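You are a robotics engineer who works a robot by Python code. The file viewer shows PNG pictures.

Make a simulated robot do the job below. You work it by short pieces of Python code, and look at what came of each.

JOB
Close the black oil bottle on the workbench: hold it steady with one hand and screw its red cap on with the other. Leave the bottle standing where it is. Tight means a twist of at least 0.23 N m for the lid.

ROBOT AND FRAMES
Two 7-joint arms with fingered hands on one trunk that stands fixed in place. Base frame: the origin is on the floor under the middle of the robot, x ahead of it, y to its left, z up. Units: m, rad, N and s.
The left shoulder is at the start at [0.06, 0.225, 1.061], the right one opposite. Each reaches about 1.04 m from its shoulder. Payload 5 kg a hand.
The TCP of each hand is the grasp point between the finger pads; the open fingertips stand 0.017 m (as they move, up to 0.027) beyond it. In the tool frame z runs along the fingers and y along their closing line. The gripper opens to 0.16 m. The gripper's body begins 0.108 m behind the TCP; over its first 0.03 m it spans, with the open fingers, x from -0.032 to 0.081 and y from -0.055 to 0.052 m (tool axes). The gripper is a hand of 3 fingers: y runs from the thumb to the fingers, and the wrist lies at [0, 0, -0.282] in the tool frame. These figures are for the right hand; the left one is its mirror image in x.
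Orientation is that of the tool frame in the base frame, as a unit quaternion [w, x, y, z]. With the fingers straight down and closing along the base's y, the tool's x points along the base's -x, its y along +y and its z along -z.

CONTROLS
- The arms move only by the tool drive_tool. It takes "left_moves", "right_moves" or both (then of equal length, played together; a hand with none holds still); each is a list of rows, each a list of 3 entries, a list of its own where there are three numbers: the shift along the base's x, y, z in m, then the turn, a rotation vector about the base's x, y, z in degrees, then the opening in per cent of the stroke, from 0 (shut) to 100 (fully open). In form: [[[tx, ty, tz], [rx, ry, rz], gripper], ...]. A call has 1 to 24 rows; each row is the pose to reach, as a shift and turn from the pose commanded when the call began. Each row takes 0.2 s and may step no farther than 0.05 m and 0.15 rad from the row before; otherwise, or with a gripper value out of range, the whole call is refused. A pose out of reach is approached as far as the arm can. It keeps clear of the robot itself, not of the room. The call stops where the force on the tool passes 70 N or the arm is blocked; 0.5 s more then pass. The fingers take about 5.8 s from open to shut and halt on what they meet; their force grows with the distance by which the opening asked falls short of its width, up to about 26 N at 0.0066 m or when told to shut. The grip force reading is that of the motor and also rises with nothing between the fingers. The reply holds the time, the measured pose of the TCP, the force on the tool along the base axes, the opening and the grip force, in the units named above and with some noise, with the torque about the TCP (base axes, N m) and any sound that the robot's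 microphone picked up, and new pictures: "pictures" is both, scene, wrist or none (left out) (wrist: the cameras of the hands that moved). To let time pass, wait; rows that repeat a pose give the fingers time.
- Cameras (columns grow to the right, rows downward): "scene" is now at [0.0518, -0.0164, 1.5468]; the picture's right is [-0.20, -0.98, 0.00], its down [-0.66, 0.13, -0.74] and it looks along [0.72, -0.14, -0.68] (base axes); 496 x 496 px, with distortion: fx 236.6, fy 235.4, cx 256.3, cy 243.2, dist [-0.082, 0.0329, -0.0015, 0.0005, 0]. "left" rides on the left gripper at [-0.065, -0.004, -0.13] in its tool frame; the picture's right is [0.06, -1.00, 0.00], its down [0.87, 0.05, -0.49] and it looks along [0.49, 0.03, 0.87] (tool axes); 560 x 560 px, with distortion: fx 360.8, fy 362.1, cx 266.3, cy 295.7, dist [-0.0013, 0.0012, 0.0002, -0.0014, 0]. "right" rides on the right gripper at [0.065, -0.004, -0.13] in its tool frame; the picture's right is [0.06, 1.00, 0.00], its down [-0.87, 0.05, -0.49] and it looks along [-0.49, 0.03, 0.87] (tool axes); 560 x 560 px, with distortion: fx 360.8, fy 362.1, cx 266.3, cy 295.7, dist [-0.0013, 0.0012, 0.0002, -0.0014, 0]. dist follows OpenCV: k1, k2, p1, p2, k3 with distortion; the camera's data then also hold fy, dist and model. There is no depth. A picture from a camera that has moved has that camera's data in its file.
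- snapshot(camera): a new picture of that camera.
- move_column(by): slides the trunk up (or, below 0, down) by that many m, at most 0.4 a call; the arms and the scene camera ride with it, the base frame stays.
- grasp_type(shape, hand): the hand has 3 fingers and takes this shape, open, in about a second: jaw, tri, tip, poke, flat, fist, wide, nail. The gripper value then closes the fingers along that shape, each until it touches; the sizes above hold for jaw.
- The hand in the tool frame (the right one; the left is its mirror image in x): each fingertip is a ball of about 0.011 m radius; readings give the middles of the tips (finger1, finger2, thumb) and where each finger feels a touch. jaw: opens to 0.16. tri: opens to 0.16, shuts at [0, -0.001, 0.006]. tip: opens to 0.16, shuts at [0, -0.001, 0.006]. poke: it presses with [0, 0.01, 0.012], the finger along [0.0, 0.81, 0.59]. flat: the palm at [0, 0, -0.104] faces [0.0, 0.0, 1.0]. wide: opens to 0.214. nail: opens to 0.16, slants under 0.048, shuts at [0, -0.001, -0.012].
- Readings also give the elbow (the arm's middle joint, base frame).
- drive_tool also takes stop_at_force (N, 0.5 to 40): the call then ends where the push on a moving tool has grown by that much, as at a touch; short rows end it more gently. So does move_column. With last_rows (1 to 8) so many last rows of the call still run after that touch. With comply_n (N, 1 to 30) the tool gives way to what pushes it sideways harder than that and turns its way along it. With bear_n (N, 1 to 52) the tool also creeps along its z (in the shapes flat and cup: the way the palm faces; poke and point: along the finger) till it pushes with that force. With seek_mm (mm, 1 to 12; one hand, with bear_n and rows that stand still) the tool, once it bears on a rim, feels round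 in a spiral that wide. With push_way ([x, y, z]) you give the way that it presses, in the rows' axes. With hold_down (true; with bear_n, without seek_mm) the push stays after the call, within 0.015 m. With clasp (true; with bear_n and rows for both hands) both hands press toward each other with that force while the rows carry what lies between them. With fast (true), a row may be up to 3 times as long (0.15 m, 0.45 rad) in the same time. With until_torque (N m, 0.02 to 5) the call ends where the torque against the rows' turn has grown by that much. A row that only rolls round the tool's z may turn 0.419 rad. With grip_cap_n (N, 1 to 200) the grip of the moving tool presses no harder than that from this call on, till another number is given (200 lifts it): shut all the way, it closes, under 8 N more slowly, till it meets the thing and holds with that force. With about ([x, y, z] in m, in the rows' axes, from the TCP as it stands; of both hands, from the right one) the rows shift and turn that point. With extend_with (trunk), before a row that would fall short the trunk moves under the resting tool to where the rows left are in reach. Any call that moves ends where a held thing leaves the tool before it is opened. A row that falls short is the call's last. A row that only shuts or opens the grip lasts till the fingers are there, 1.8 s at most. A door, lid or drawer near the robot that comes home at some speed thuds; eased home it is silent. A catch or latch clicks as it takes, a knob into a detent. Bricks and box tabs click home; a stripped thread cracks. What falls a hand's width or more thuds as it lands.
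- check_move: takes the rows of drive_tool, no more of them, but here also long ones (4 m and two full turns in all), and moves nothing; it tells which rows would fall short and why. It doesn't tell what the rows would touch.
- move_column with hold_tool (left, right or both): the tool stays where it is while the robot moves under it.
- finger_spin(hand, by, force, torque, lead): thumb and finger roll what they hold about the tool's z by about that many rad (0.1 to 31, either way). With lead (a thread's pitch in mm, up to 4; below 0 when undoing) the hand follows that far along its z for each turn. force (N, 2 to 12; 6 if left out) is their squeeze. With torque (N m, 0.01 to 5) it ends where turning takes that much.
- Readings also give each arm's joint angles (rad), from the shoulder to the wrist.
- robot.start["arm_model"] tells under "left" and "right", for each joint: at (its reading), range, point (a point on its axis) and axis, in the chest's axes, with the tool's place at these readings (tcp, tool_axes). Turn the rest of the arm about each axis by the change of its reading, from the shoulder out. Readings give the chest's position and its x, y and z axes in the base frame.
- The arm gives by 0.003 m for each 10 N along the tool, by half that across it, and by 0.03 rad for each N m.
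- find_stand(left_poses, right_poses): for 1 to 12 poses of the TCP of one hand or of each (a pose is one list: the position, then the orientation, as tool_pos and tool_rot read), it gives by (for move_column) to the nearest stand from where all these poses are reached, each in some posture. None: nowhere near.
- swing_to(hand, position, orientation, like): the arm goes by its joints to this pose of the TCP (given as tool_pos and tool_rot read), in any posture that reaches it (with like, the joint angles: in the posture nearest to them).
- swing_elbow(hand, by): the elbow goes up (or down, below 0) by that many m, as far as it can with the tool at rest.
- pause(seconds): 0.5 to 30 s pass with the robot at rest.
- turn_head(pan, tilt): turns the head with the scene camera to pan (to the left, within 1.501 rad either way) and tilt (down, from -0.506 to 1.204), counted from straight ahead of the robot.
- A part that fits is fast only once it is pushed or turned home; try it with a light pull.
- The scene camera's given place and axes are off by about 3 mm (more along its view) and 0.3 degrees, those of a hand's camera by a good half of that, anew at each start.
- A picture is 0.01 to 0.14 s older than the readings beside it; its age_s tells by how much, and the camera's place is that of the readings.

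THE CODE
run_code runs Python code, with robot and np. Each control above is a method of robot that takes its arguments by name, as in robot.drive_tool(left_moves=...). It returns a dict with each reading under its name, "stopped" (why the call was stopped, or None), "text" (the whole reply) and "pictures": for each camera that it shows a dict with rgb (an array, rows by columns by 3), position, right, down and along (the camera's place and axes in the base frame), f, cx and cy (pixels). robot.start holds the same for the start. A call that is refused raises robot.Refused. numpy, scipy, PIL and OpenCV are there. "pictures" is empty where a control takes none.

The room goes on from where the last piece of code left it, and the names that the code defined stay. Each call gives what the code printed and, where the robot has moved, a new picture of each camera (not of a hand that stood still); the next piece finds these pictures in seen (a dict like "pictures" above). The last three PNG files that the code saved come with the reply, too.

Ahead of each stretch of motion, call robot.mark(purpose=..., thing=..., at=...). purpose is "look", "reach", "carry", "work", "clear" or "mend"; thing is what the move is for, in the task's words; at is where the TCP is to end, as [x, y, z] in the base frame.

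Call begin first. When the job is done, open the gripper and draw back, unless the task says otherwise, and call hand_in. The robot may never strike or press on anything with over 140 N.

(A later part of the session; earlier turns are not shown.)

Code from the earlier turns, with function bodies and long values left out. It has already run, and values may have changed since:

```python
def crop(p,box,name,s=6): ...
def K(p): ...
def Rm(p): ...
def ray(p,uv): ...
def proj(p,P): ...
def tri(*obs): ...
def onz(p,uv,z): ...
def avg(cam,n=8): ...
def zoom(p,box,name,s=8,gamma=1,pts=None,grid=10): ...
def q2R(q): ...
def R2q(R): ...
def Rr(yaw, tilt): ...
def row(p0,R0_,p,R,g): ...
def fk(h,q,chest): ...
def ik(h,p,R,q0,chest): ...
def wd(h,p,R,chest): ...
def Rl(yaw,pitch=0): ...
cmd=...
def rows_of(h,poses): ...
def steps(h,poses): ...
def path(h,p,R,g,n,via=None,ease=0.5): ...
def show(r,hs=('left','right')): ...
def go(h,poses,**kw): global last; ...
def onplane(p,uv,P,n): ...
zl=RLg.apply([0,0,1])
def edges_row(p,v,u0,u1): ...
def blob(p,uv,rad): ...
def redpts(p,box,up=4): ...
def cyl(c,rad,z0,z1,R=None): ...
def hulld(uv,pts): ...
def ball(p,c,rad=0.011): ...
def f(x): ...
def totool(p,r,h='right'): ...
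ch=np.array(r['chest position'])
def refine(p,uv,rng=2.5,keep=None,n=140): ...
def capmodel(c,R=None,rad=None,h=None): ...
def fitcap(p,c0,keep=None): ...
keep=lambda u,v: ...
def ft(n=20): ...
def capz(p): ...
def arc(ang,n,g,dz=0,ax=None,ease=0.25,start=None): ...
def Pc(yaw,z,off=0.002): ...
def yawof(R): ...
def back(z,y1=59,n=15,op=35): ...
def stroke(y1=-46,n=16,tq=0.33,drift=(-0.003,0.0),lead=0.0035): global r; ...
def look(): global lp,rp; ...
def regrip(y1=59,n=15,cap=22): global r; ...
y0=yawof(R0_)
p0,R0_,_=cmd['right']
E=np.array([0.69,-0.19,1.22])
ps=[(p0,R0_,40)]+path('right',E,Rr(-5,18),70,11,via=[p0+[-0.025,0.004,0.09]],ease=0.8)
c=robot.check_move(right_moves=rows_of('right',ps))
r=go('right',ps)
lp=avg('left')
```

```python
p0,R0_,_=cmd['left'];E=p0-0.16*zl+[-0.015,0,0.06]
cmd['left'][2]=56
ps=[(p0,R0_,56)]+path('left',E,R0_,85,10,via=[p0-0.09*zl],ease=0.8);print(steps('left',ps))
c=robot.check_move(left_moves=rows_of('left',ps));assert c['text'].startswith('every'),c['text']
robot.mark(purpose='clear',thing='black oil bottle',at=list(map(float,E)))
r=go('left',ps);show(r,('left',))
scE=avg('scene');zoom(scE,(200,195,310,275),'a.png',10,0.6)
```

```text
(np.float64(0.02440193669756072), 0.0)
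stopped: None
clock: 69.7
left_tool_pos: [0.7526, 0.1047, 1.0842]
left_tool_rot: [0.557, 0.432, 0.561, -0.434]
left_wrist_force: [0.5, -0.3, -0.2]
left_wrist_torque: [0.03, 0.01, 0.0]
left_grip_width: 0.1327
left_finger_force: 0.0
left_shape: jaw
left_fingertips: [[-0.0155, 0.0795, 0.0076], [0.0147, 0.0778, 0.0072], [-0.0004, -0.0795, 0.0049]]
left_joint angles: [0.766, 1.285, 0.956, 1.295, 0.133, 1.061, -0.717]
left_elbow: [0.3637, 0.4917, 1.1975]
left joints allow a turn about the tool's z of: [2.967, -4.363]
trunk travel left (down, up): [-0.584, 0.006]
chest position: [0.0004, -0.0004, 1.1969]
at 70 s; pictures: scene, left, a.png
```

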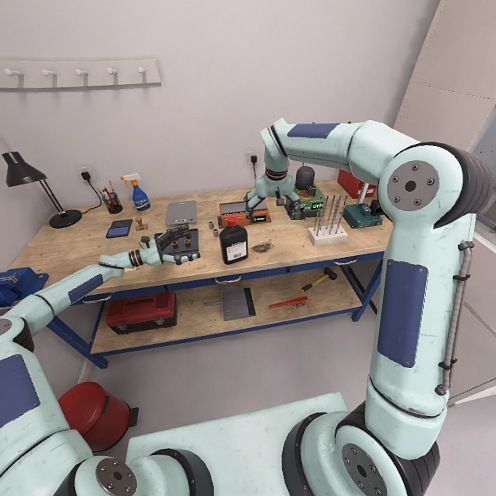

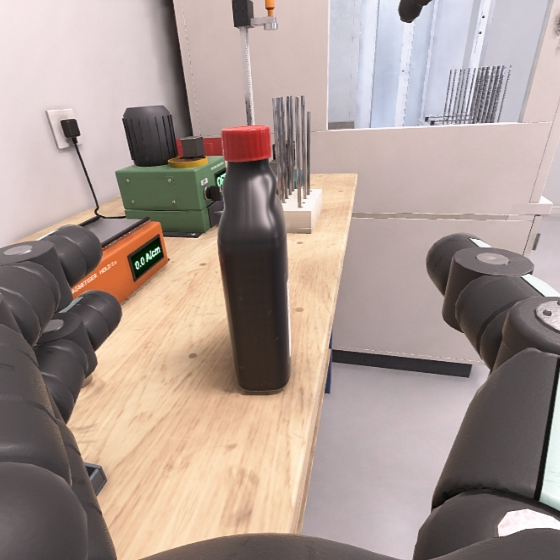

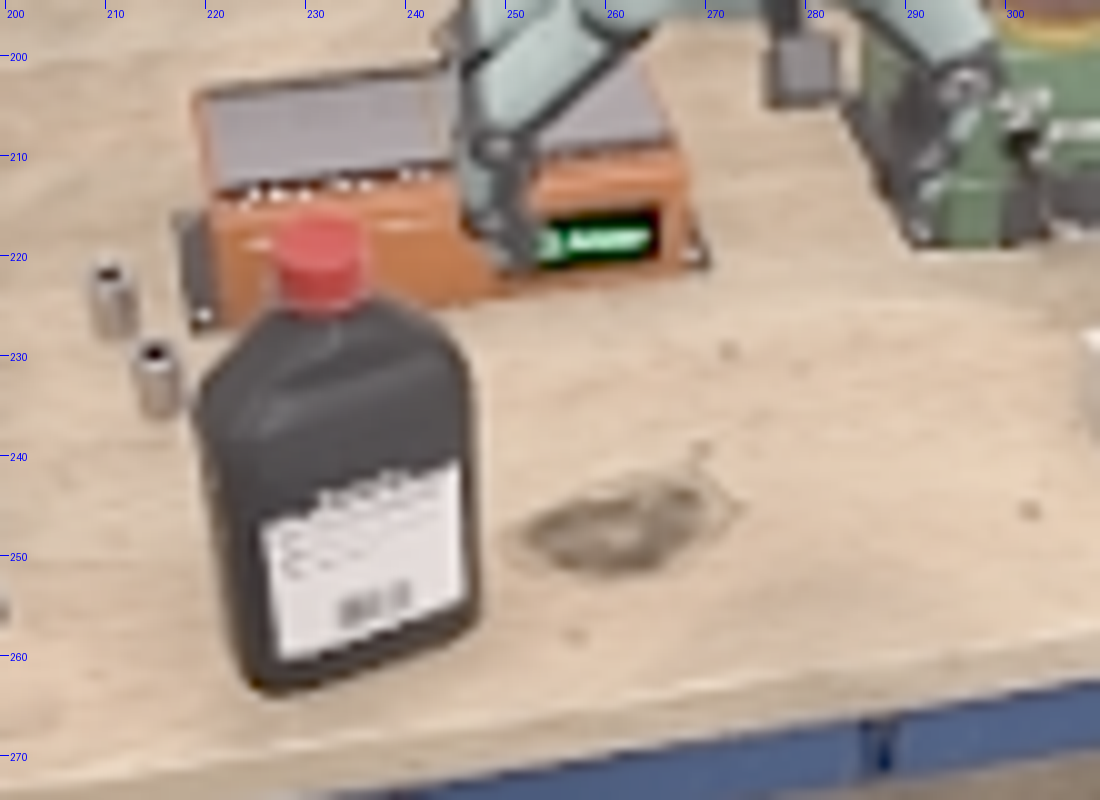

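Request:
hand_in()

```text
Handed in.
```

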